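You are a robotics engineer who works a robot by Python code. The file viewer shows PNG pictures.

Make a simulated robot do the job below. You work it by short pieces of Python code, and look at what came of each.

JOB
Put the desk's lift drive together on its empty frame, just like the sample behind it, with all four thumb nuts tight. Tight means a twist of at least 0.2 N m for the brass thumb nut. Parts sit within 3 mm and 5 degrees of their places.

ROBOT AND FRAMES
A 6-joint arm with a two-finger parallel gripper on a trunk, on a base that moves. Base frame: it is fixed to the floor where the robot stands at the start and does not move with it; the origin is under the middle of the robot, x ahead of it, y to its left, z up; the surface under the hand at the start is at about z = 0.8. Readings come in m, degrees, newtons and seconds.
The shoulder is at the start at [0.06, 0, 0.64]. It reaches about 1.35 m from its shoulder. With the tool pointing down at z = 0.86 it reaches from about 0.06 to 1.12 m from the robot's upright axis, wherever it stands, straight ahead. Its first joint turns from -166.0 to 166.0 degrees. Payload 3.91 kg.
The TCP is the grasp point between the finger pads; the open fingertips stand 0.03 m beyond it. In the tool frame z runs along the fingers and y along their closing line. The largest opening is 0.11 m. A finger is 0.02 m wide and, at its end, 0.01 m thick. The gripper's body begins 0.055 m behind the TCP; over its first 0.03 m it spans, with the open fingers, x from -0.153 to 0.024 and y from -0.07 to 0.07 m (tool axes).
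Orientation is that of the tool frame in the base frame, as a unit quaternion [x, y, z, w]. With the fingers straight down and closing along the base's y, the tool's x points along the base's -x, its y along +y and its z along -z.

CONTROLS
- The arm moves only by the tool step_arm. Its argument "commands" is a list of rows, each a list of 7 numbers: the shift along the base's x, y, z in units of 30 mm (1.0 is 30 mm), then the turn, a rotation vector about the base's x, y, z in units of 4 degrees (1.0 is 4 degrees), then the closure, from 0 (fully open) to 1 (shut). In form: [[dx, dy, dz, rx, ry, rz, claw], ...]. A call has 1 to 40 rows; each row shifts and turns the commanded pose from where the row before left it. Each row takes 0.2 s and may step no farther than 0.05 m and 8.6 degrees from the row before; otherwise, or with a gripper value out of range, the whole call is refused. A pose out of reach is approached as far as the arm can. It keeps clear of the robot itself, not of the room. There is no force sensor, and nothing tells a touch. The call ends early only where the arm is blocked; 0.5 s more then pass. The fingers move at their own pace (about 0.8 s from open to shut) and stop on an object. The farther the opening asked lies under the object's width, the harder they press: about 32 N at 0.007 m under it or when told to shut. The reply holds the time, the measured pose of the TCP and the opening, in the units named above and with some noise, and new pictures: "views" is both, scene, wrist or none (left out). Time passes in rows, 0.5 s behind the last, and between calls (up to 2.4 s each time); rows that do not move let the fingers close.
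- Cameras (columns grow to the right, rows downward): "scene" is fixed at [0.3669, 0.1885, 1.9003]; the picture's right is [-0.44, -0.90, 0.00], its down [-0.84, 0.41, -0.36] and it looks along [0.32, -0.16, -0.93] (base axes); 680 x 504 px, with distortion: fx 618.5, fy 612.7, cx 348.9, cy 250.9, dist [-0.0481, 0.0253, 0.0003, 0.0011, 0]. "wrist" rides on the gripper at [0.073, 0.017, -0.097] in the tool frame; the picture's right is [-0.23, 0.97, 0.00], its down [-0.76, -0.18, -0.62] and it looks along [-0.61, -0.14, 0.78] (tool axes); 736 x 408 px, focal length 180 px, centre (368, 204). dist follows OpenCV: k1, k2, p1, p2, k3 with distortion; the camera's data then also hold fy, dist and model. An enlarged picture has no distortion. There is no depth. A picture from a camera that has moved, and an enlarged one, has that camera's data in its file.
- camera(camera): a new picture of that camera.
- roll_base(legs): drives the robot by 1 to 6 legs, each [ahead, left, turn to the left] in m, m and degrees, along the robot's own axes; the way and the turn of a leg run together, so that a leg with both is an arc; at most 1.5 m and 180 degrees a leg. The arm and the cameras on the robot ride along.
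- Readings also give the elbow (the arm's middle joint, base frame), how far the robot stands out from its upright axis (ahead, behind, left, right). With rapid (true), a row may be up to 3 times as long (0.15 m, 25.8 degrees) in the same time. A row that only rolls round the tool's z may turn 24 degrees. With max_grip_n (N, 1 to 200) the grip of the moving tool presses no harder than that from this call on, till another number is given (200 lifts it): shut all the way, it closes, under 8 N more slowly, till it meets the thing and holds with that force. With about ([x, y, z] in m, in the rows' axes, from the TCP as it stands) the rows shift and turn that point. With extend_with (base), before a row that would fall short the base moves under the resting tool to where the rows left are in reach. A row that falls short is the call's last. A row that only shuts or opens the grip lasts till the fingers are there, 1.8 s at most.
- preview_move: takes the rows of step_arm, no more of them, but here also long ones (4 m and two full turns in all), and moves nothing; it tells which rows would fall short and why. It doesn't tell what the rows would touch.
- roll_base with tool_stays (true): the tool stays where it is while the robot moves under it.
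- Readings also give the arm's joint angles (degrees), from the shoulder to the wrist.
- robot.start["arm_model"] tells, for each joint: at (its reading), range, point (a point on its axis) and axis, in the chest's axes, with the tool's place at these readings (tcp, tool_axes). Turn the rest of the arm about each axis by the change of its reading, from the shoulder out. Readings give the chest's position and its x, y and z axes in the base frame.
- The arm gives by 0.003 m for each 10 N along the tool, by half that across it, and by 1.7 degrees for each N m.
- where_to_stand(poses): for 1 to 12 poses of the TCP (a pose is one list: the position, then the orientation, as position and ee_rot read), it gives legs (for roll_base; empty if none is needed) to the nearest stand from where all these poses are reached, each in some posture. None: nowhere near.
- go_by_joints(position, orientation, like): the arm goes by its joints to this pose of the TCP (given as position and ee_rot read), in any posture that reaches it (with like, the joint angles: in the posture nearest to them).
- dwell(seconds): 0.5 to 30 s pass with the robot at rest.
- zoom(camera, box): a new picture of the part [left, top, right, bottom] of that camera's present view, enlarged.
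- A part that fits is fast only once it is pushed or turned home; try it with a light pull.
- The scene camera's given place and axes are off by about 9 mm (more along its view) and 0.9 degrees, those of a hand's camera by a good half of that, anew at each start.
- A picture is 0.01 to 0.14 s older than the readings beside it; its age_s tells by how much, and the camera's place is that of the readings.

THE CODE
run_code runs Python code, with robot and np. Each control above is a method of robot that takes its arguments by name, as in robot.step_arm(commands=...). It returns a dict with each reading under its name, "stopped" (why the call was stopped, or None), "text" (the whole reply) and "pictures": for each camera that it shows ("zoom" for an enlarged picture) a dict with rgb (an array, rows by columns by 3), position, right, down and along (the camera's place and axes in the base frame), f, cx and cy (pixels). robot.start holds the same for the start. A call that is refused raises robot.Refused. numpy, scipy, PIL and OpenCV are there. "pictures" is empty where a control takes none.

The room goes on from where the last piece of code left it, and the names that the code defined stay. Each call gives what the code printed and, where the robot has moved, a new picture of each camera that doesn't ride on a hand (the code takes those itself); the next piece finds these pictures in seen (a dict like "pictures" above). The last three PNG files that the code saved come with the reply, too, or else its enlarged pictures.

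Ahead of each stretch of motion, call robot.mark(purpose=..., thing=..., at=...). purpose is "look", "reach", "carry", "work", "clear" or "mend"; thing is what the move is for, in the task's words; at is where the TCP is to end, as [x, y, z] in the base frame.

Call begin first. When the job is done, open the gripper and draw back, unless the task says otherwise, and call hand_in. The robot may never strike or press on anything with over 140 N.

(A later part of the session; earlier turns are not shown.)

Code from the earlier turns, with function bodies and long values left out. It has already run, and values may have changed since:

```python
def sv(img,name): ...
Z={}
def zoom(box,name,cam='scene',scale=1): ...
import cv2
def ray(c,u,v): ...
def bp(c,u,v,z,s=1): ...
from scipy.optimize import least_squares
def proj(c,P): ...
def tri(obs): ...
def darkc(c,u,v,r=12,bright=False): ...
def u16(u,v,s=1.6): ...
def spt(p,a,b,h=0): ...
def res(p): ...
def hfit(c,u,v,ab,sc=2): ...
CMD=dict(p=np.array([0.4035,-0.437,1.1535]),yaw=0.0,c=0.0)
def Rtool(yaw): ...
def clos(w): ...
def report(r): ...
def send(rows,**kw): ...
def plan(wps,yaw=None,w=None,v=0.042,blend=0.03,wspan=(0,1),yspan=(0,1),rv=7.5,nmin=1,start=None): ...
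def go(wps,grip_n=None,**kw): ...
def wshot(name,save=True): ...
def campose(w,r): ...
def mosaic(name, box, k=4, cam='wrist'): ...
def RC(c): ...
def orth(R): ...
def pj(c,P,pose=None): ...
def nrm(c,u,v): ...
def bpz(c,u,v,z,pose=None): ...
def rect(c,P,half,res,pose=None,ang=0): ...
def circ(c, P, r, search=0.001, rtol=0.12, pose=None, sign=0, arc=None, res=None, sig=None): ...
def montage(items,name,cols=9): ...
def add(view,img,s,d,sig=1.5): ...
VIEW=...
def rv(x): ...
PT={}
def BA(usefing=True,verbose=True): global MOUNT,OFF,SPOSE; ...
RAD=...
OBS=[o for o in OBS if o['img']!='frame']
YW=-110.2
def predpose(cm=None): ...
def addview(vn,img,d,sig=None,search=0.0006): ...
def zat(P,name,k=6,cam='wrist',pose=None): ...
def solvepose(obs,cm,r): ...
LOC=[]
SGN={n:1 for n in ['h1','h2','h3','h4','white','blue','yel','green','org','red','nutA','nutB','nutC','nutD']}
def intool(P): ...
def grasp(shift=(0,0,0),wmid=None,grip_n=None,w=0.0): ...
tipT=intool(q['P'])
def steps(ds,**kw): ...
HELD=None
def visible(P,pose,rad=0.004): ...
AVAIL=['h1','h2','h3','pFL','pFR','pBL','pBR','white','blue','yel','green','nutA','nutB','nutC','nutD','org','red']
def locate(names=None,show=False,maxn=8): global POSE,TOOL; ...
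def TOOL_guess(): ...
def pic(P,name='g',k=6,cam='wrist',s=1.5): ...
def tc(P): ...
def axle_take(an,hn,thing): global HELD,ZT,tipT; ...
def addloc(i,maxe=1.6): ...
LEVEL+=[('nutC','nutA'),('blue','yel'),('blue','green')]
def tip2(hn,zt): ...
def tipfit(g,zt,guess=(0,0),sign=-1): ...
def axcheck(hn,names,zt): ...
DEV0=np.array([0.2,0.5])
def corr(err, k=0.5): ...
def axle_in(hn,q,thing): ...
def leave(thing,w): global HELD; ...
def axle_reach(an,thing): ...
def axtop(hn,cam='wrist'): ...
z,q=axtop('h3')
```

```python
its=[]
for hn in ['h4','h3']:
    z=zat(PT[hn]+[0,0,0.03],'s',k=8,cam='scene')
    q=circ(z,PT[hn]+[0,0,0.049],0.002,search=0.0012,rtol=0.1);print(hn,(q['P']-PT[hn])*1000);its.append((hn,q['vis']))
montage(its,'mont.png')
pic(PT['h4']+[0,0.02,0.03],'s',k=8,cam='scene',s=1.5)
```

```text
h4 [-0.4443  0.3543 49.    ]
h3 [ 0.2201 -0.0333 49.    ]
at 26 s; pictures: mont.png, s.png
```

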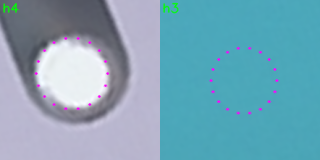

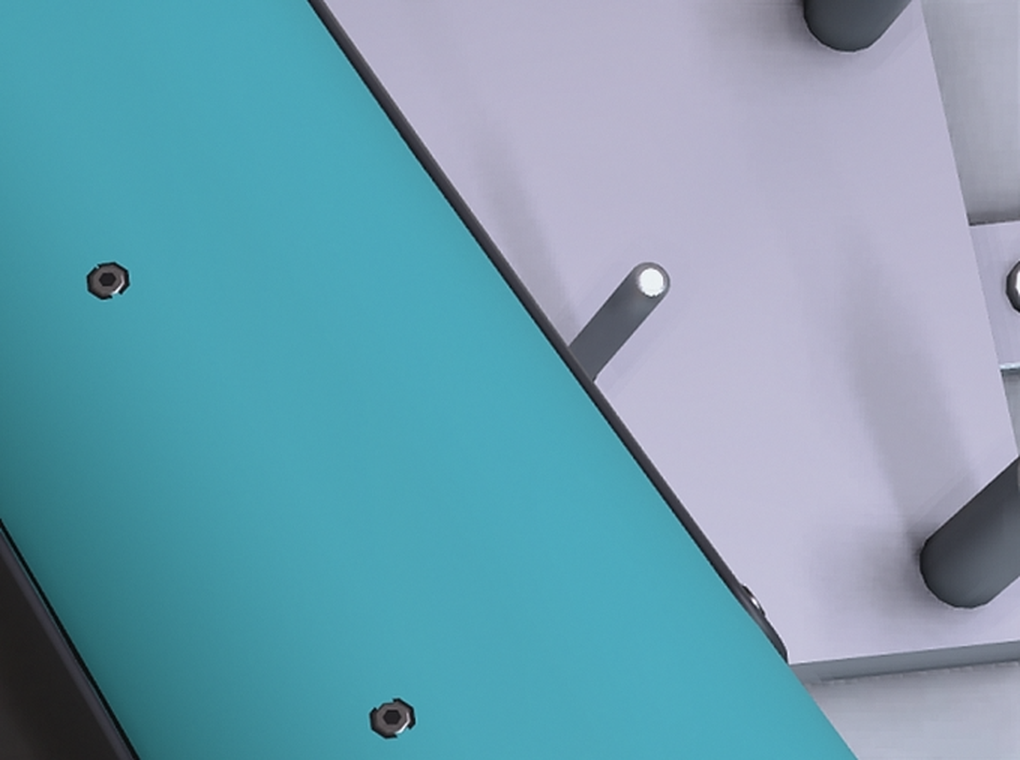

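```python
AVAIL.remove('h2')
q=axle_take('a2','h2','third axle')
wshot('v')
```

```text
t 26.2 pos [ 0.6853 -0.0372  0.8705] d(mm) [-1.6  2.9  1.7] rot err [-0.13  0.19 -0.  ] open 0.0046 q [3.4, 4.7, 0.0, 105.8, -0.1, 69.4, 106.8]  
tool [ 0.6863 -0.0377  0.8703] dev mm [ 0.1   0.61 -0.36] deg [-0.01 -0.01 -0.02] sd [0.31 0.36 0.09] res {'white': 0.0, 'nutD': 0.0}
top in tool [-0.3199  0.0152  7.0098]
t 28.4 pos [ 0.5391 -0.1142  0.8862] d(mm) [-1.1  3.2  3.2] rot err [-0.13  0.19 -0.  ] open 0.0046 q [13.5, -8.5, 0.0, 118.1, -0.1, 70.3, 96.7]  
tool [ 0.538  -0.1149  0.8861] dev mm [-1.62  0.68  1.25] deg [-0.25  0.15  0.03] sd [0.1  0.07 0.2 ] res {'h1': 1.0, 'pFL': 0.5, 'org': 1.7, 'white': 0.3, 'nutB': 0.2}
tip in tool [ 0.3213 -0.0108 66.0066] expected [-0.3199  0.     66.0098] tip - hole [-1.5836  0.7046  5.9542]
at 28 s; pictures: scene, g.png, v.png
```

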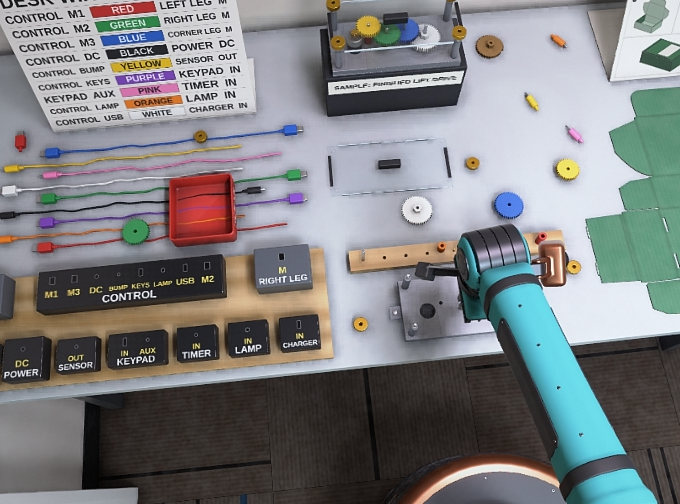

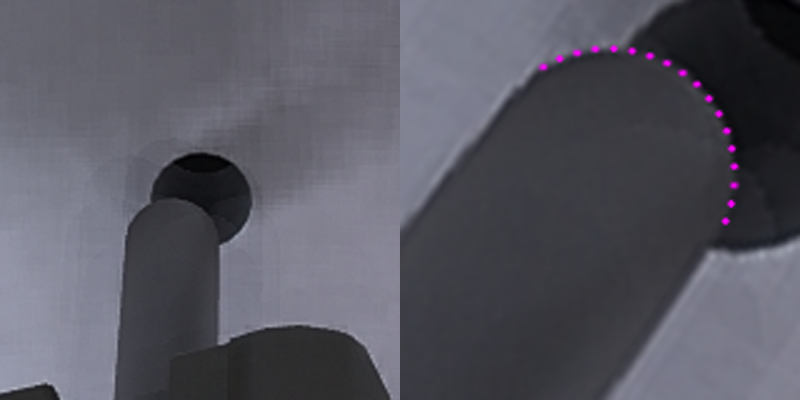

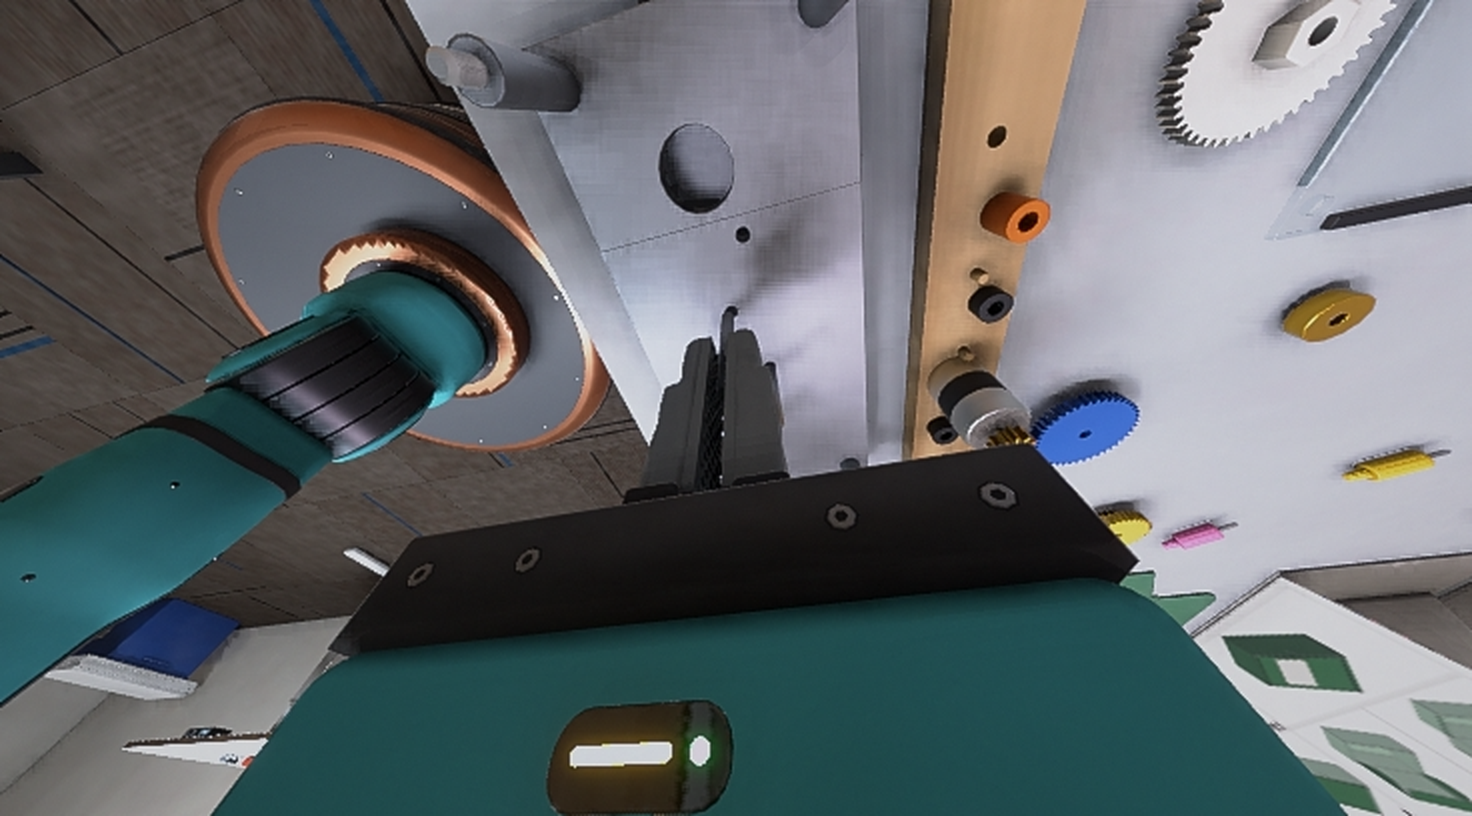

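```python
def holefit(hn):
    g=Z['g'];dv=POSE[0]-PT[hn];a=np.degrees(np.arctan2(dv[1],dv[0]))
    qh=circ(g,PT[hn],.0032,search=0.0005,rtol=0.02,pose=POSE,arc=(a-85,a+85),sign=1);print('hole seen - map',(qh['P']-PT[hn])*1000);return qh['P']-PT[hn]
dh=holefit('h2');q['P']=q['P']-dh
top=axle_in('h2',q,'third axle')
```

```text
hole seen - map [-0.0188 -0.1277  0.    ]
t 30.1 pos [ 0.5412 -0.1156  0.8706] d(mm) [0.3 2.6 6.6] rot err [0.12 0.23 0.09] open 0.0046 q [13.5, -7.7, 0.0, 119.0, -0.1, 68.7, 96.8]  
tool [ 0.5394 -0.1147  0.8723] dev mm [-0.88  1.66  6.39] deg [-0.06  0.19 -0.2 ] sd [0.18 0.17 0.15] res {'h1': 7.7, 'pFL': 0.2, 'org': 0.1}
axle top above plate 51.1373586754108 lateral [-0.4527  0.546 ]
at 30 s; pictures: scene, g.png
```

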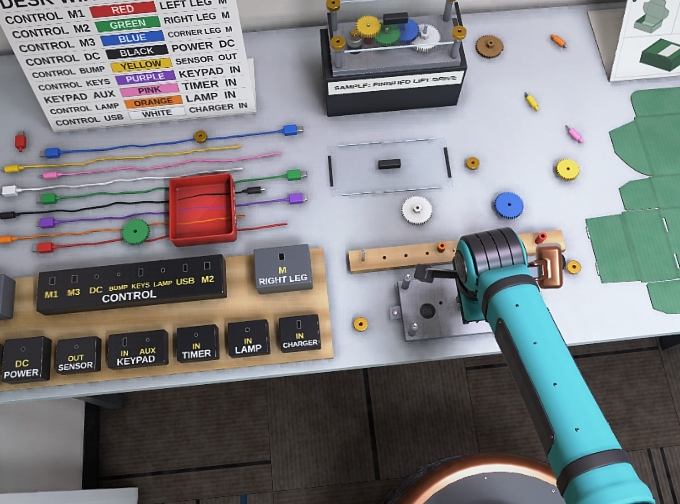

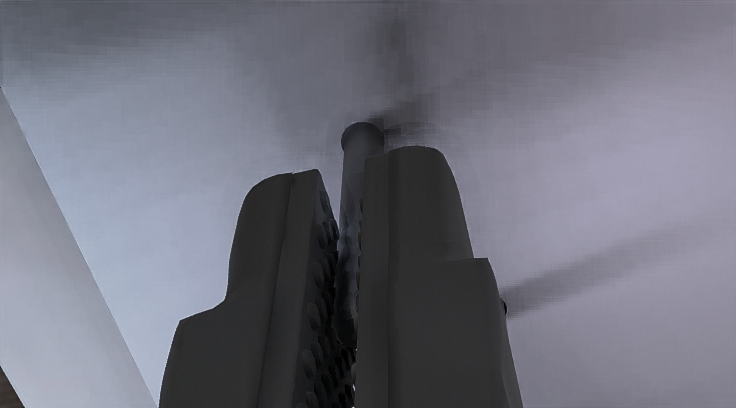

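```python
ex=(PT['cFR']-PT['cFL']);ex[2]=0;print(np.linalg.norm(ex),np.degrees(np.arctan2(ex[1],ex[0])));ex/=np.linalg.norm(ex);ey=np.cross([0,0,1],ex)
its=[]
def newpt(n,P,r,imgs,sign=1,search=0.0015,rtol=0.08,sig=0.4):
    for view,img in imgs:
        c=Z[img];q=circ(c,np.array(P),r,search=search,rtol=rtol,sign=sign);its.append((f"{n} {img} {q['r']*1000:.2f}",q['vis']));print(n,img,q['P'])
        OBS.append(dict(view=view,img=img,pt=n,uv=q['uv'],sig=sig))
    RAD[n]=r;SGN[n]=sign
mh=PT['cFL']+ex*0.046+ey*0.0499
newpt('mh',mh,0.01455,[('S','fl'),('w0','wa'),('w2','m2'),('w3','m3')],sign=0,rtol=0.03)
zr=0.8152
for i in (2,3,4):
    P=PT[f'a{i}'].copy();P[2]=zr
    z=zat(P,f'sr{i}',k=8,cam='scene');q=circ(z,P,.0033,sign=1,search=0.0015);its.append((f"r{i} {q['r']*1000:.2f}",q['vis']));print(i,(q['P']-P)*1000)
montage(its,'mont.png')
locate(['h1','org','white','pFL'],show=False)
```

```text
0.24001143396387073 -110.19914837321082
mh fl [ 0.5605 -0.0604  0.8141]
mh wa [ 0.5604 -0.0608  0.8141]
mh m2 [ 0.5607 -0.0606  0.8141]
mh m3 [ 0.5605 -0.0607  0.8141]
2 [-0.2473  0.21    0.    ]
3 [-0.2005  0.1064  0.    ]
4 [0.007  0.0508 0.    ]
tool [ 0.5394 -0.1147  0.8723] dev mm [-0.89  1.65  6.38] deg [-0.06  0.19 -0.2 ] sd [0.18 0.17 0.15] res {'h1': 7.7, 'pFL': 0.2, 'org': 0.1}
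at 30 s; pictures: mont.png
```

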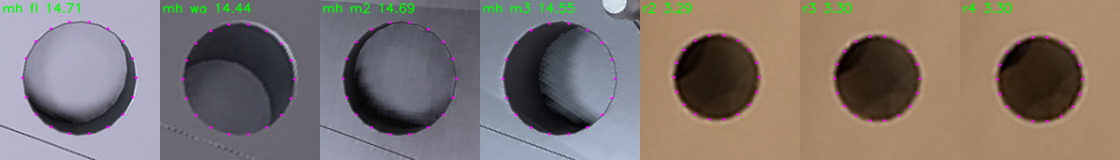

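```python
PT['mh']=np.array([0.56055,-0.06065,PT['h1'][2]]);LEVEL.append(('h1','mh'));RAD['mh']=0.01462
for i in (2,3,4):
    z=Z[f'sr{i}'];P=PT[f'a{i}'].copy();P[2]=0.8152;q=circ(z,P,.0033,sign=1,search=0.001);PT[f'r{i}']=q['P'];RAD[f'r{i}']=.0033;SGN[f'r{i}']=1
AVAIL+=['mh','r2','r3','r4']
locate(['h1','org','r4','mh','nutB','white'],show=True)
print('axle top above plate',(TOOL[0][2]-(ZT-0.059)-PT['h2'][2])*1000)
```

```text
tool [ 0.5398 -0.1157  0.8706] dev mm [-0.47  0.6   4.67] deg [-0.07 -0.05 -0.04] sd [0.17 0.2  0.27] res {'h1': 0.7, 'mh': 1.9, 'org': 0.4, 'r4': 3.4}
axle top above plate 49.41513643568507
at 30 s; pictures: mont.png
```

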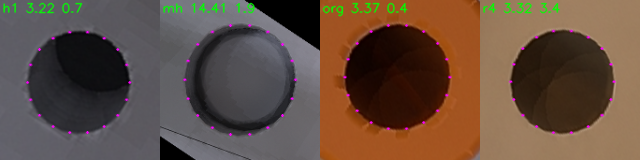

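```python
addloc(len(LOC)-1,maxe=4)
OBS.append(dict(view='S',img='sr4',pt='r4',uv=pj(Z['sr4'],PT['r4'])[0],sig=0.3))
for i in (2,3): OBS.append(dict(view='S',img=f'sr{i}',pt=f'r{i}',uv=pj(Z[f'sr{i}'],PT[f'r{i}'])[0],sig=0.3))
LEVEL+=[('r4','r3'),('r4','r2')]
for o in OBS:
    if o['pt']=='mh': o['sig']=1.0
leave('third axle',0.022)
axle_reach('a1','fourth axle')
addloc(len(LOC)-1,maxe=5)
BA(True,True)
locate(show=True);print(intool(PT['a1']))
```

```text
t 30.8 pos [ 0.5414 -0.1158  0.8667] d(mm) [0.5 2.4 2.7] rot err [0.06 0.32 0.09] open 0.0215 q [13.5, -7.6, 0.0, 119.4, -0.1, 68.4, 96.8]  
t 33.2 pos [ 0.6997 -0.0001  0.8696] d(mm) [-1.   2.4  0.8] rot err [0.06 0.32 0.09] open 0.0215 q [-0.1, 6.1, 0.0, 104.3, 0.0, 69.7, 110.3]  
tool [0.7008 0.0001 0.87  ] dev mm [ 0.71  0.72 -0.71] deg [ 0.   -0.01 -0.01] sd [2.18 0.37 2.19] res {'nutD': 0.0}
top in tool [-0.639  -0.5248  6.6811]
rms px 0.4044372399253699 worst [('wa', 'pFL', array([0.6, 2.6])), ('wa', 'pFR', array([2.3, 1.2])), ('wa', 'pBL', array([-0.2,  2.3])), ('wa', 'pBR', array([1.5, 1.8])), ('m3', 'cFL', array([-1.5,  0.3]))]
scene [-1.5684  2.9959 -3.8988] [0.3739 0.6311 0.2155]
mount [-3.0982  4.0128  2.5089] [0.0925 0.0385 0.5296] off [-0.4541  1.8186  2.0708]
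w0 [ 0.6523 -1.3376 -1.1451] [ 0.0584  0.0291 -0.0029]
w1 [-0.0945 -0.5429 -2.0906] [ 0.0405 -0.1587 -0.0237]
w2 [-0.6696 -0.0115 -2.0916] [0.1262 0.0466 0.1157]
w3 [0.0616 0.0015 1.7713] [-0.0061 -0.1163 -0.0571]
L0 [-0.9963  0.195   1.0193] [ 0.0201 -0.003  -0.0367]
L3 [-0.465   0.0514 -0.106 ] [-0.0323  0.0758 -0.0128]
L7 [0.6484 0.0193 0.1449] [-0.0766  0.1379  0.0201]
L9 [0.7287 0.8674 1.2366] [0.2111 0.2349 0.0109]
L19 [-0.4107  0.39    4.5111] [ 0.0421 -0.046  -0.0474]
L20 [ 0.4135  0.4239 -0.9316] [-0.0039 -0.0192 -0.0319]
fing [array([0.8, 0.8]), array([0.3, 0.4]), array([1.3, 0.9]), array([1.6, 1.2]), array([ 0.8, -0.2]), array([ 0.7, -5.2]), array([-0.8,  0.4])]
a1 [ 0.7001 -0.0006  0.8633]
a2 [ 0.6863 -0.0382  0.8634]
a3 [ 0.6725 -0.0758  0.8633]
a4 [ 0.6587 -0.1134  0.8633]
bk1 [ 0.6426 -0.1763  0.8255]
bk2 [ 0.6047 -0.2453  0.8233]
blue [ 0.6777 -0.3041  0.8153]
cBL [ 0.6344 -0.039   0.8142]
cFL [ 0.5299 -0.0008  0.8142]
cFR [ 0.4471 -0.2259  0.8142]
green [0.9423 0.3623 0.8152]
h1 [ 0.5632 -0.0897  0.8142]
h2 [ 0.5397 -0.1158  0.8142]
h3 [ 0.5396 -0.1528  0.8142]
h4 [ 0.5144 -0.1827  0.8142]
mh [ 0.5608 -0.0607  0.8142]
nutA [1.0862 0.1742 0.8114]
nutB [ 0.7898 -0.2893  0.8115]
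nutC [ 0.5152 -0.348   0.8114]
nutD [0.5927 0.0578 0.8114]
org [ 0.6548 -0.14    0.8352]
pBL [ 0.6196 -0.0459  0.8804]
pBR [ 0.5451 -0.2493  0.8804]
pFL [ 0.5368 -0.0156  0.8804]
pFR [ 0.4623 -0.2188  0.8804]
pin [ 0.6195 -0.2123  0.8726]
r2 [ 0.6856 -0.0377  0.8169]
r3 [ 0.6719 -0.0753  0.8169]
r4 [ 0.6582 -0.1129  0.8169]
red [ 0.5873 -0.313   0.8445]
white [ 0.7493 -0.1417  0.8161]
yel [ 0.6938 -0.45    0.8153]
tool [ 0.7009 -0.0002  0.8702] dev mm [ 0.71  0.47 -0.71] deg [-0.   -0.01 -0.01] sd [2.18 0.37 2.19] res {'nutD': 0.0}
[-0.0006 -0.0006  0.0068]
at 33 s; pictures: scene, g.png, mont.png
```

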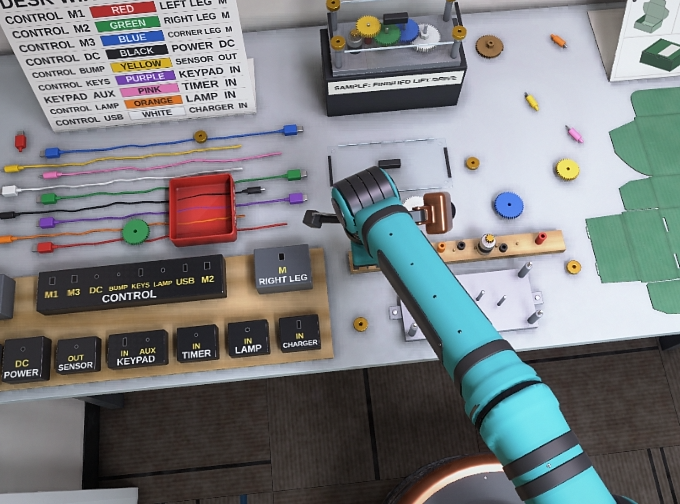

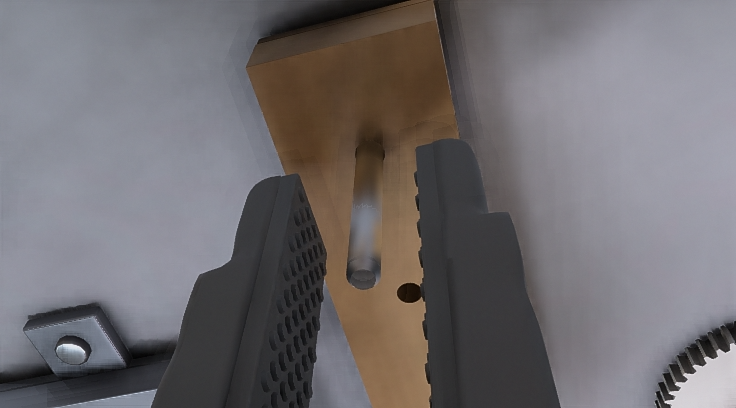

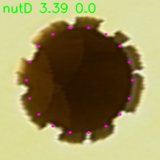

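```python
_vis=visible
FORCE=set()
def visible(P,pose,rad=0.004):
    if any(np.allclose(P,PT[n]) for n in FORCE): return True
    return _vis(P,pose,rad=0.003)
for n in ['white','r2','h1','pBL','mh']:
    print(n,pj(Z['v3'],PT[n],POSE)[0],_vis(PT[n],POSE))
FORCE={'r2','white'}
locate(show=True);print(intool(PT['a1'])*1000)
```

```text
white [462.5459 233.2216] False
r2 [371.61   200.0056] False
h1 [319.5164 260.9607] False
pBL [316.6197 280.8301] False
mh [303.2505 251.0473] False
tool [ 0.6996 -0.0009  0.8688] dev mm [-0.6  -0.3  -2.07] deg [ 0.06  0.11 -0.39] sd [0.19 0.17 0.19] res {'r2': 2.2, 'nutD': 0.2, 'white': 0.3}
[0.5266 0.3628 5.4565]
at 33 s; pictures: mont.png
```

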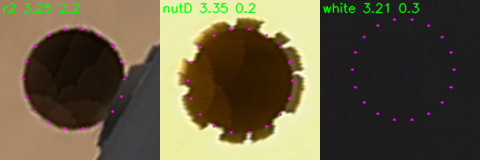

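```python
FORCE={'r2'}
locate();print(intool(PT['a1'])*1000)
AVAIL.remove('h1')
_loc=locate
CARRY=0.050
# the path to the last hole passes the back left post: go round it on the right
def axle_take(an,hn,thing,via=None):
    global tipT,ZT,HELD,FORCE
    a=PT[an];h=PT[hn]
    d=a-TOOL[0];d[2]=0;d=TOOL[1][:,1]*(d@TOOL[1][:,1])*0.8;d[2]=0
    r=grasp(d if np.linalg.norm(d)>0.0006 else np.zeros(3),wmid=0.015)
    if not 0.0035<r['opening']<0.006: print('bad grip');return
    t=intool(a);t[2]-=0.0003;FORCE=set();print('top in tool',t*1000);ZT=t[2]+0.059;tipT=np.array([t[0],0,ZT]);HELD=(0.003,t[2],ZT)
    robot.mark(purpose='carry',thing=thing,at=[h[0],h[1],h[2]+0.048+t[2]])
    p=CMD['p'].copy();e=tc(h+[0,0,0.0055]-Rtool(YW)@tipT)
    rows=plan([p+[0,0,0.02]],v=0.012)
    st=dict(p=p+[0,0,0.02],yaw=CMD['yaw'],c=CMD['c'])
    zc=0.958
    rows+=plan([[p[0],p[1],zc],[e[0],e[1],zc],e],start=st,blend=0.025)
    r=send(rows)
    return axcheck(hn,None,ZT)
print('post to path',np.cross((PT['h1']-PT['a1'])[:2]/np.linalg.norm((PT['h1']-PT['a1'])[:2]),(PT['pBL']-PT['a1'])[:2]))
q=axle_take('a1','h1','fourth axle')
dh=holefit('h1')
```

```text
tool [ 0.6997 -0.0002  0.8691] dev mm [-0.54  0.4  -1.82] deg [-0.03 -0.03 -0.05] sd [0.17 0.32 0.28] res {'r2': 0.0, 'nutD': 0.0}
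[-0.1482  0.536   5.7083]
post to path -0.005949745661307751
t 33.7 pos [0.6998 0.0016 0.8697] d(mm) [-0.9  4.1  0.9] rot err [-0.35 -0.1  -0.  ] open 0.0046 q [-0.2, 5.9, 0.0, 104.5, -0.3, 69.4, 110.5]  
top in tool [-0.1482  0.536   5.4083]
t 36.4 pos [ 0.5629 -0.0893  0.882 ] d(mm) [-0.9  2.4  0.7] rot err [-0.04  0.25 -0.  ] open 0.0045 q [10.0, -6.4, 0.0, 116.6, 0.0, 70.0, 100.2]  
tool [ 0.5635 -0.0892  0.8823] dev mm [ 0.21  0.73 -1.06] deg [-0.2   0.39  0.05] sd [0.05 0.05 0.11] res {'pBL': 0.7, 'mh': 3.1, 'pFL': 0.7, 'org': 0.3, 'r4': 1.3, 'r3': 0.8, 'white': 0.7, 'nutB': 0.2}
tip in tool [ 0.1129 -0.0111 64.4069] expected [-0.1482  0.     64.4083] tip - hole [-0.1483  0.4611  3.6399]
hole seen - map [-0.1858 -0.2382  0.    ]
at 36 s; pictures: scene, g.png
```

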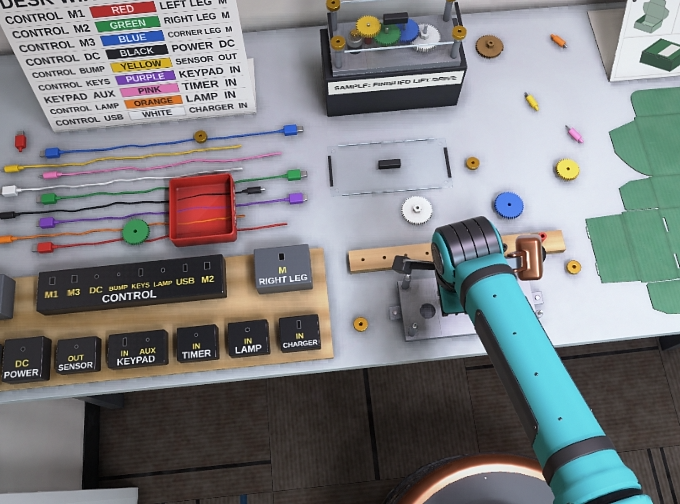

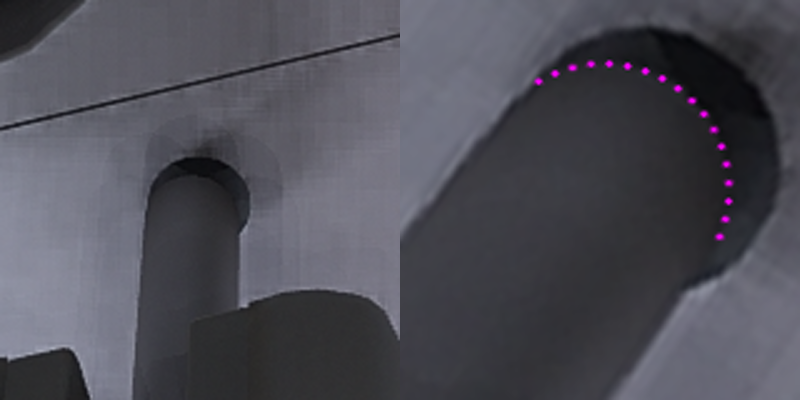

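```python
q['P']=q['P']-dh
SGN['mh']=0
top=axle_in('h1',q,'fourth axle')
pic(PT['pin']-[0,0,0.03],'mo',k=3,s=1.5)
```

```text
t 38.0 pos [ 0.5637 -0.089   0.8683] d(mm) [-0.   3.3  3.7] rot err [0.25 0.04 0.09] open 0.0045 q [10.2, -6.1, 0.0, 117.7, 0.3, 68.4, 99.9]  
tool [ 0.5632 -0.0899  0.8687] dev mm [-0.04  0.62  2.05] deg [-0.05  0.21  0.04] sd [0.04 0.04 0.09] res {'mh': 3.8, 'pBL': 1.2, 'pFL': 0.5, 'org': 0.1, 'r4': 1.2, 'r3': 0.5, 'white': 0.7}
axle top above plate 49.10669862734351 lateral [-0.3056 -0.3155]
at 38 s; pictures: scene, g.png, mo.png
```

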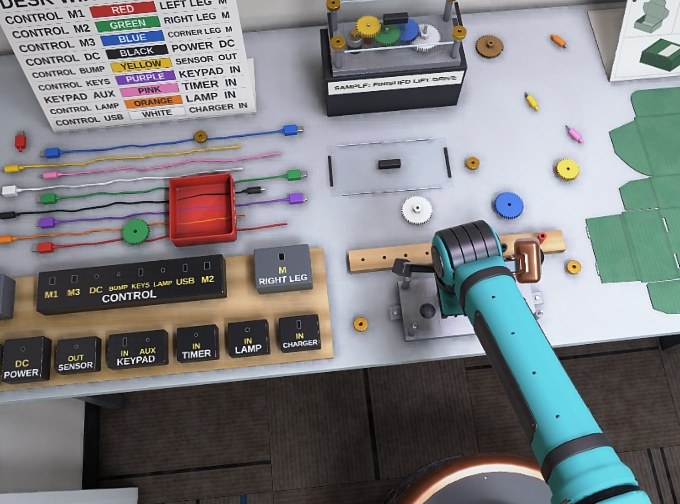

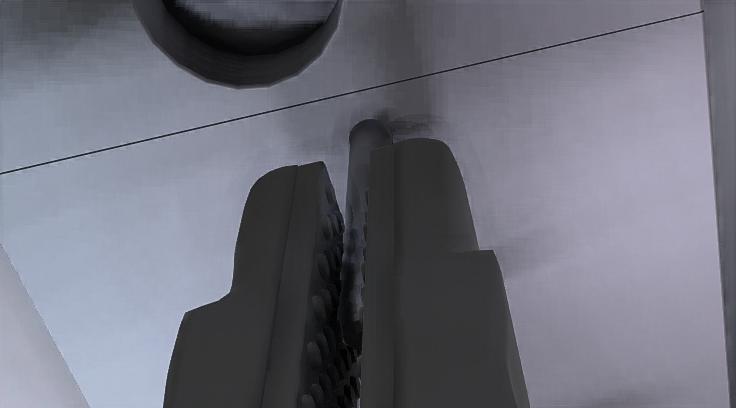

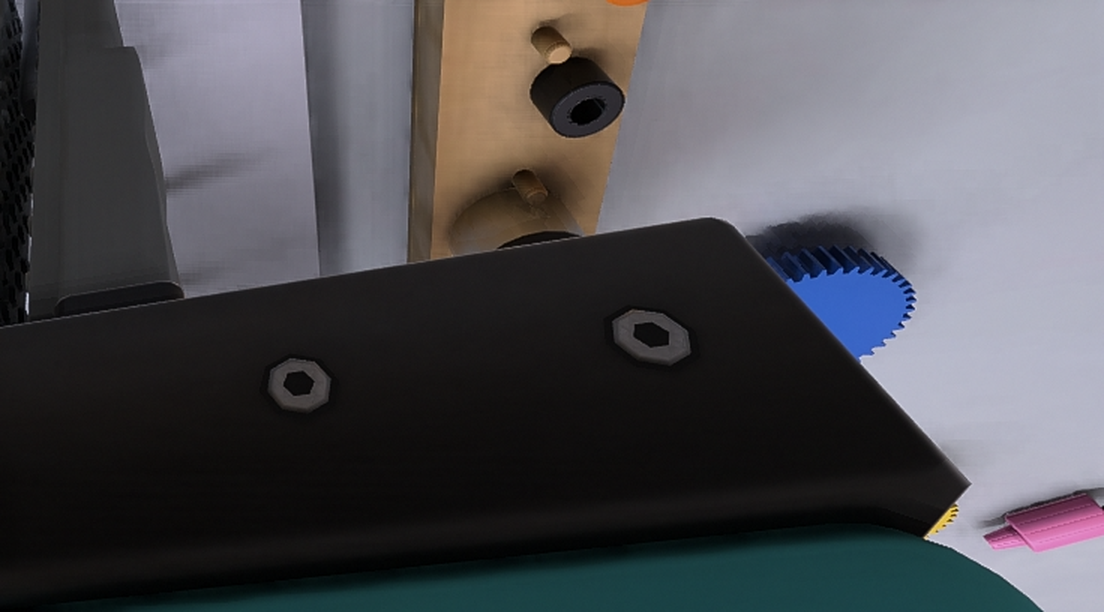

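```python
AVAIL.remove('mh')
for n,view in [('r1','S'),('r2','S'),('cover','S'),('left','S'),('right','S'),('f2','S'),('fl','S'),('mid','S'),('s3','S'),('s4','S')]: Z[n]['pose']=SPOSE
Z['fing2']['pose']=VIEW['w2']['pose']
ex=(PT['cFR']-PT['cFL']);ex[2]=0;ex/=np.linalg.norm(ex);ey=np.cross([0,0,1],ex)
def fr(P): d=np.array(P)-PT['cFL'];return np.array([d@ex,d@ey,d[2]])*1000
its=[]
for n,zt,r,sg in [('bk1',0.8262,0.0033,1),('bk2',0.8262,0.0033,1)]:
    for img in ['r1','m1','fing2']:
        c=Z[img];P=bpz(Z['r1'],*u16(*{'bk1':(305,403),'bk2':(657,422)}[n]),zt)
        q=circ(c,P,r,search=0.0012,sign=sg,rtol=0.1);print(n,img,fr(q['P']),q['r']);its.append((f'{n} {img}',q['vis']))
for img in ['r1','m1','fing2']:
    P=PT['pin']-[0,0,0.0132];q=circ(Z[img],P,0.0128,search=0.001,rtol=0.05,res=0.0001);print('motor',img,fr(q['P']),q['r']);its.append((f'mot {img}',q['vis']))
montage(its,'mont.png')
for u,v in [(243,441),(422,425),(598,406),(773,388)]: print('peg',fr(bpz(Z['r1'],*u16(u,v),0.8245)))
for n in ['org','red','pin','white','blue','yel','green','nutA','nutB','nutC','nutD','pFL','pBL','pFR','pBR','h1','h2','h3','h4','mh']: print(n,fr(PT[n]))
```

```text
bk1 r1 [125.4072 166.0011  11.9916] 0.003629991197573939
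bk1 m1 [125.4062 166.3728  11.9916] 0.003224577085284085
bk1 fing2 [125.6605 166.1534  11.9916] 0.0033513847062776893
bk2 r1 [203.1452 153.8805  11.9916] 0.003407175391325468
bk2 m1 [203.0472 153.5204  11.9916] 0.0036299946106536853
bk2 fing2 [203.4005 153.6022  11.9916] 0.003250242331974349
motor r1 [167.8716 157.0169  45.2391] 0.01236534819955175
motor m1 [167.4065 157.6017  45.2391] 0.012906826395848356
motor fing2 [168.3684 157.9031  45.2391] 0.012365303107967043
peg [110.7903 159.307   10.2916]
peg [151.067  158.9523  10.2916]
peg [190.9022 159.3724  10.2916]
peg [230.5752 159.5809  10.2916]
org [ 87.5032 165.2556  20.9472]
red [273.2046 161.6618  30.286 ]
pin [167.5123 157.0592  58.4391]
white [ 56.5077 254.52     1.8898]
blue [233.6097 243.41     1.0504]
yel [364.9632 308.8631   1.0469]
green [-483.1597  261.685     1.0406]
nutA [-356.356   461.6174   -2.7803]
nutB [180.9994 343.4931  -2.7345]
nutC [330.9576 106.0486  -2.7699]
nutD [-76.7231  38.6453  -2.7916]
pFL [11.539  11.57   66.1668]
pBL [11.3955 99.7067 66.1706]
pFR [227.9486  11.7912  66.1643]
pBR [227.9112 100.0619  66.1771]
h1 [71.9387 61.9703  0.0182]
h2 [104.5105  48.8279   0.0336]
h3 [139.3237  61.5519   0.025 ]
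h4 [176.0249  48.2423   0.0094]
mh [45.5027 49.6809  0.0111]
at 38 s; pictures: mont.png
```

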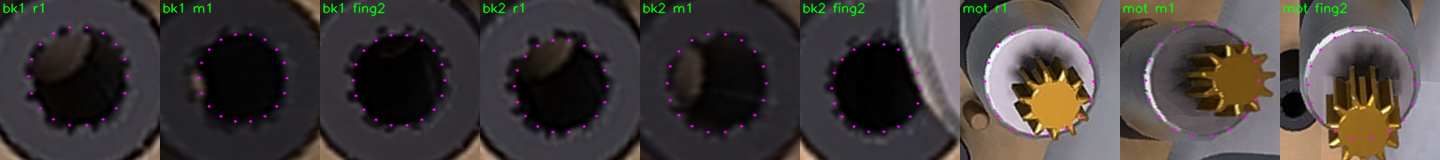

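```python
def fw(x,y,z): return PT['cFL']+ex*x/1000+ey*y/1000+np.array([0,0,z/1000])
PT['bk1']=fw(125.5,166.15,12);PT['bk2']=fw(203.2,153.7,12);PT['mot']=fw(167.6,157.2,45.2)
OBS=[o for o in OBS if o['pt'] not in('bk1','bk2')]
BIAS=np.array([0,0.0005,0.0005])
leave('fourth axle',0.026)
a=PT['org'];p=CMD['p'].copy();AVAIL.remove('org');AVAIL.append('r1') if 'r1' in PT else None
robot.mark(purpose='reach',thing='orange spacer',at=[a[0],a[1],0.853])
go([[p[0],p[1],0.918],tc([a[0],a[1],0.915]),tc([a[0],a[1],0.8535])],blend=0.02,v=0.035)
locate(show=True);print('top in tool',intool(a)*1000)
pic(a,k=6,s=1.5)
wshot('v')
```

```text
t 38.7 pos [ 0.563  -0.0908  0.8662] d(mm) [-0.7  1.5  1.6] rot err [0.19 0.13 0.09] open 0.0252 q [10.2, -6.0, 0.0, 118.0, 0.3, 68.0, 99.9]  
t 40.8 pos [ 0.6559 -0.1406  0.8522] d(mm) [0.6 1.7 1.3] rot err [0.19 0.13 0.09] open 0.0252 q [13.4, 3.9, 0.0, 108.8, 0.3, 67.3, 96.7]  
tool [ 0.6554 -0.1416  0.8538] dev mm [ 0.63 -1.13  0.78] deg [-0.06  1.   -0.11] sd [0.09 0.05 0.08] res {'r4': 0.5, 'r3': 4.8, 'white': 0.1, 'pBL': 0.2}
top in tool [ 1.4392 -0.8608 18.6308]
at 41 s; pictures: scene, mont.png, g.png, v.png
```

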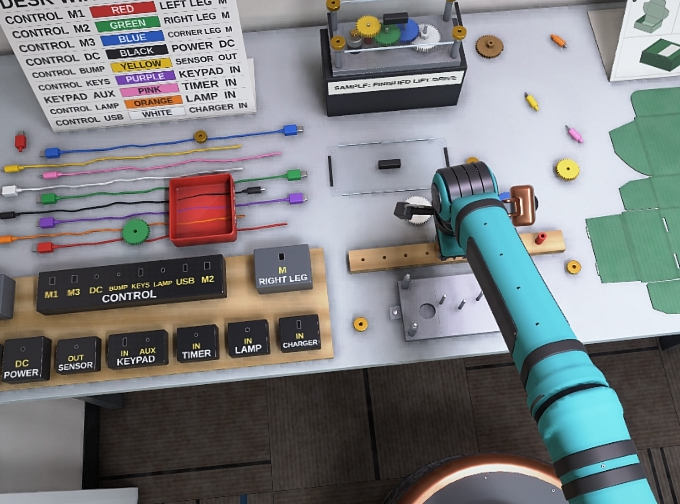

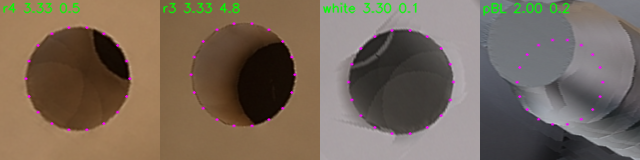

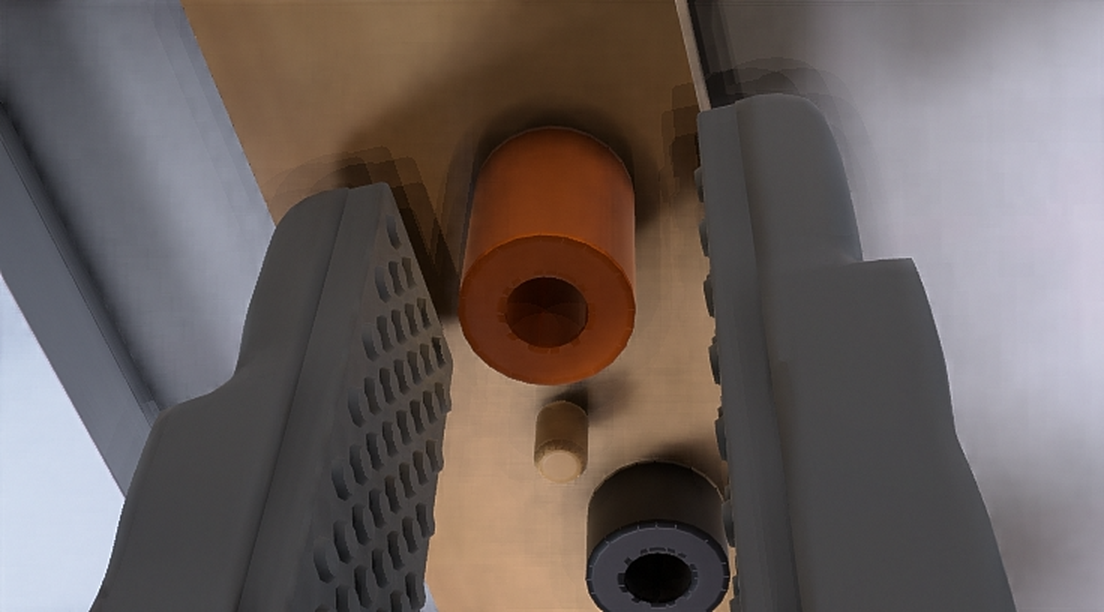

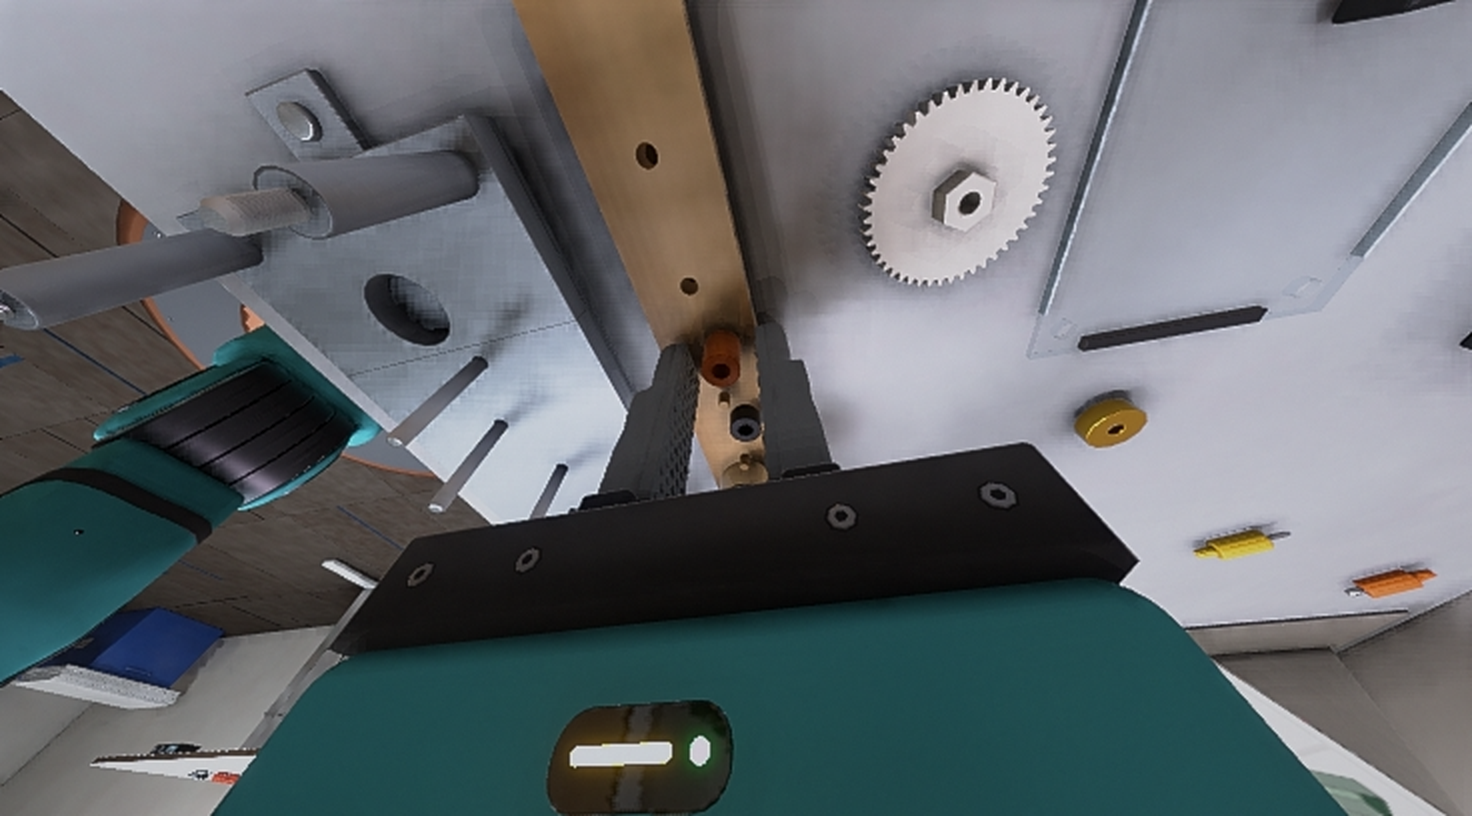

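```python
for n in ['pFL','pFR','pBL','pBR']: AVAIL.remove(n)
RAD['bk1']=RAD['bk2']=0.0033;SGN['bk1']=SGN['bk2']=1
locate(['r3','r4','white','nutB','org','bk1'],show=False);FORCE={'nutB','bk1','org'};locate(['r3','r4','white','nutB','org','bk1']);FORCE=set()
print('top in tool',intool(PT['org'])*1000)
its=[]
def topview(hn,cam,h=0.0485,search=0.0015,k=None):
    P=PT.get('t'+hn[1],PT[hn]+[0,0,h]);z=zat(P,'t',k=k or (6 if cam=='wrist' else 8),cam=cam,pose=POSE if cam=='wrist' else None)
    q=circ(z,P,0.002,search=search,rtol=0.05);its.append((hn+cam,q['vis']));return z,q
def tri2(obs):
    A=np.zeros((3,3));b=np.zeros(3);rs=[]
    for c,uv in obs:
        t,R=c['pose'];d=R@np.r_[nrm(c,*uv),1];d/=np.linalg.norm(d);M=np.eye(3)-np.outer(d,d);A+=M;b+=M@t;rs.append((t,M))
    P=np.linalg.solve(A,b);return P,[round(np.linalg.norm(M@(P-t))*1000,2) for t,M in rs]
TV={}
for hn in ['h1','h2','h3']:
    zs,qs=topview(hn,'scene');TV[hn]=[(zs,qs['uv'])];print(hn,'scene',(qs['P']-PT[hn])*1000)
    if hn!='h3':
        zw,qw=topview(hn,'wrist',search=0.003);P,e=tri2([(zs,qs['uv']),(zw,qw['uv'])]);print(hn,(P-PT[hn])*1000,e)
montage(its,'mont.png')
```

```text
tool [ 0.6548 -0.1426  0.8522] dev mm [-0.01 -2.09 -0.84] deg [0.91 0.   0.14] sd [0.13 0.16 0.11] res {'org': 3.4, 'r4': 1.4, 'bk1': 1.7, 'r3': 0.3, 'white': 0.4}
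tool [ 0.6545 -0.1422  0.852 ] dev mm [-0.3  -1.68 -0.97] deg [ 0.38 -0.22  0.11] sd [0.09 0.07 0.14] res {'org': 5.1, 'r4': 1.1, 'bk1': 3.5, 'r3': 0.5, 'white': 0.7, 'nutB': 0.6}
top in tool [ 2.0253 -0.4896 16.8861]
h1 scene [-0.3985 -0.0151 48.5   ]
h1 [-0.5115 -0.1869 48.9948] [np.float64(0.3), np.float64(0.3)]
h2 scene [-0.0571 -0.159  48.5   ]
h2 [-0.118  -0.2448 48.9737] [np.float64(0.22), np.float64(0.22)]
h3 scene [ 0.2427  1.8315 48.5   ]
at 41 s; pictures: mont.png
```

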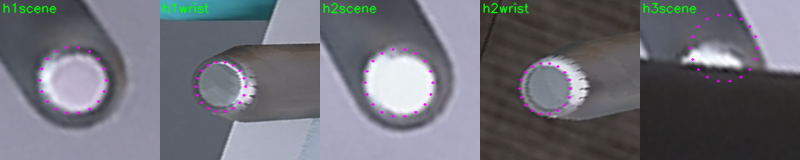

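```python
print(fr(PT['cBL']),fr(PT['cFR']))
obs=[(Z['s3'],224,862,(0,0)),(Z['s3'],157,294,(0,.1113)),(Z['s4'],1141,733,(.24,0)),(Z['s4'],1028,170,(.24,.1113))]
def res(p): return np.concatenate([pj(c,spt(p,*ab))[0]-u16(u,v,2) for c,u,v,ab in obs])
s=least_squares(res,[1.0,-.1,.95,-1.9]);ps=s.x;print(ps,np.degrees(ps[3]),s.fun)
its=[]
def hfit2(c,ab,h0,r,sign=0):
    q=circ(c,spt(ps,*ab,h0),r,search=0.001,rtol=0.08,sign=sign);its.append((f'{h0}',q['vis']))
    s=least_squares(lambda h:pj(c,spt(ps,*ab,h[0]))[0]-q['uv'],[h0]);return (s.x[0]*1000).round(1),s.fun.round(1)
for k,c in [('h1','s3'),('h2','s3'),('h4','s4')]: print(k,hfit2(Z[c],fr(PT[k])[:2]/1000,0.048,0.002))
print('nut',hfit2(Z['s3'],(.0116,.0116),0.068,0.0033,1),hfit2(Z['s4'],(.228,.0116),0.068,0.0033,1))
def hfit(c,u,v,ab,sc=2):
    s=least_squares(lambda h:pj(c,spt(ps,*ab,h[0]))[0]-u16(u,v,sc),[0.02]);return (s.x[0]*1000).round(1),s.fun.round(1)
for n,c,u,v,k in [('yel top',Z['s3'],642,305,'h1'),('green top',Z['s3'],858,396,'h2'),('blue top',Z['s3'],1067,351,'h3'),('hex top',Z['s4'],718,397,'h4'),('pinion',Z['s3'],480,388,'mh')]:
    print(n,hfit(c,u,v,fr(PT[k])[:2]/1000))
print('plate bottom',hfit(Z['s4'],1128,793,(.24,0)))
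montage(its,'mont.png')
for n in ['red','r2','r3','blue']:
    z=zat(PT[n],'t',k=8,cam='scene');q=circ(z,PT[n],RAD[n],sign=1);print(n,(q['P']-PT[n])*1000)
```

```text
[ -0.2174 111.2053   0.0194] [239.8734  -0.       0.016 ]
[ 1.018  -0.0941  0.9452 -1.9227] -110.16494570256489 [-0.5783  0.5607  0.5206 -0.3277  0.124  -0.783  -0.0501  0.5551]
h1 (np.float64(48.7), array([-0.2, -0. ]))
h2 (np.float64(49.4), array([0.5, 0. ]))
h4 (np.float64(48.6), array([-0.2, -0. ]))
nut (np.float64(69.0), array([-0.,  0.])) (np.float64(69.4), array([0.2, 0. ]))
yel top (np.float64(45.5), array([-0.2, -0. ]))
green top (np.float64(36.4), array([0.3, 0. ]))
blue top (np.float64(27.5), array([-0.8, -0.1]))
hex top (np.float64(28.4), array([-0.5, -0.1]))
pinion (np.float64(44.5), array([-0.1, -0. ]))
plate bottom (np.float64(-15.2), array([-1.4, -0.4]))
red [0.0634 0.3232 0.    ]
r2 [0.2529 0.0595 0.    ]
r3 [0.2407 0.074  0.    ]
blue [-0.1096 -0.1456  0.    ]
at 41 s; pictures: mont.png
```

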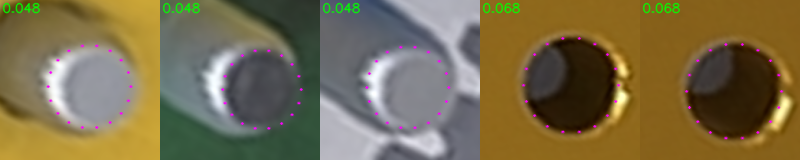

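```python
OBS=[o for o in OBS if o['pt'] not in('r2','r3','r4') and not (o['view']=='L20')];VIEW.pop('L20')
def sobs(n,k=8,sig=0.3,search=0.001):
    nm=f'so{len(Z)}';z=zat(PT[n],nm,k=k,cam='scene');q=circ(z,PT[n],RAD[n],sign=SGN.get(n,0),search=search);OBS.append(dict(view='S',img=nm,pt=n,uv=q['uv'],sig=sig));its.append((n,q['vis']));return q
its=[]
for n in ['r2','r3']: sobs(n)
LEVEL=[l for l in LEVEL if l[0]!='r4']+[('r3','r2'),('r3','r4')]
l=LOC[-1];l['obs']=[(n+'_' if n in('org','bk1') else n,*o) for n,*o in l['obs']]
l['obs']=[o for o in l['obs'] if not o[0].endswith('_')]
addloc(len(LOC)-1,maxe=9)
for i in (21,): pass
for i,l in enumerate(LOC[19:],19): print(i,l['r']['time_s'],[(o[0],round(o[3],1)) for o in l['obs']])
```

```text
19 30.1 [('h1', np.float64(0.7)), ('mh', np.float64(1.9)), ('org', np.float64(0.4)), ('r4', np.float64(3.4))]
20 33.2 [('nutD', np.float64(0.0))]
21 33.2 [('nutD', np.float64(0.0))]
22 33.2 [('r2', np.float64(2.2)), ('nutD', np.float64(0.2)), ('white', np.float64(0.3))]
23 33.2 [('r2', np.float64(0.0)), ('nutD', np.float64(0.0))]
24 36.4 [('pBL', np.float64(0.7)), ('mh', np.float64(3.1)), ('pFL', np.float64(0.7)), ('org', np.float64(0.3)), ('r4', np.float64(1.3)), ('r3', np.float64(0.8)), ('white', np.float64(0.7)), ('nutB', np.float64(0.2))]
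25 38.0 [('mh', np.float64(3.8)), ('pBL', np.float64(1.2)), ('pFL', np.float64(0.5)), ('org', np.float64(0.1)), ('r4', np.float64(1.2)), ('r3', np.float64(0.5)), ('white', np.float64(0.7))]
26 40.8 [('r4', np.float64(0.5)), ('r3', np.float64(4.8)), ('white', np.float64(0.1)), ('pBL', np.float64(0.2))]
27 40.8 [('org', np.float64(3.4)), ('r4', np.float64(1.4)), ('bk1', np.float64(1.7)), ('r3', np.float64(0.3)), ('white', np.float64(0.4))]
28 40.8 [('r4', np.float64(1.1)), ('r3', np.float64(0.5)), ('white', np.float64(0.7)), ('nutB', np.float64(0.6))]
at 41 s; pictures: 279_zoom.png, 280_zoom.png
```

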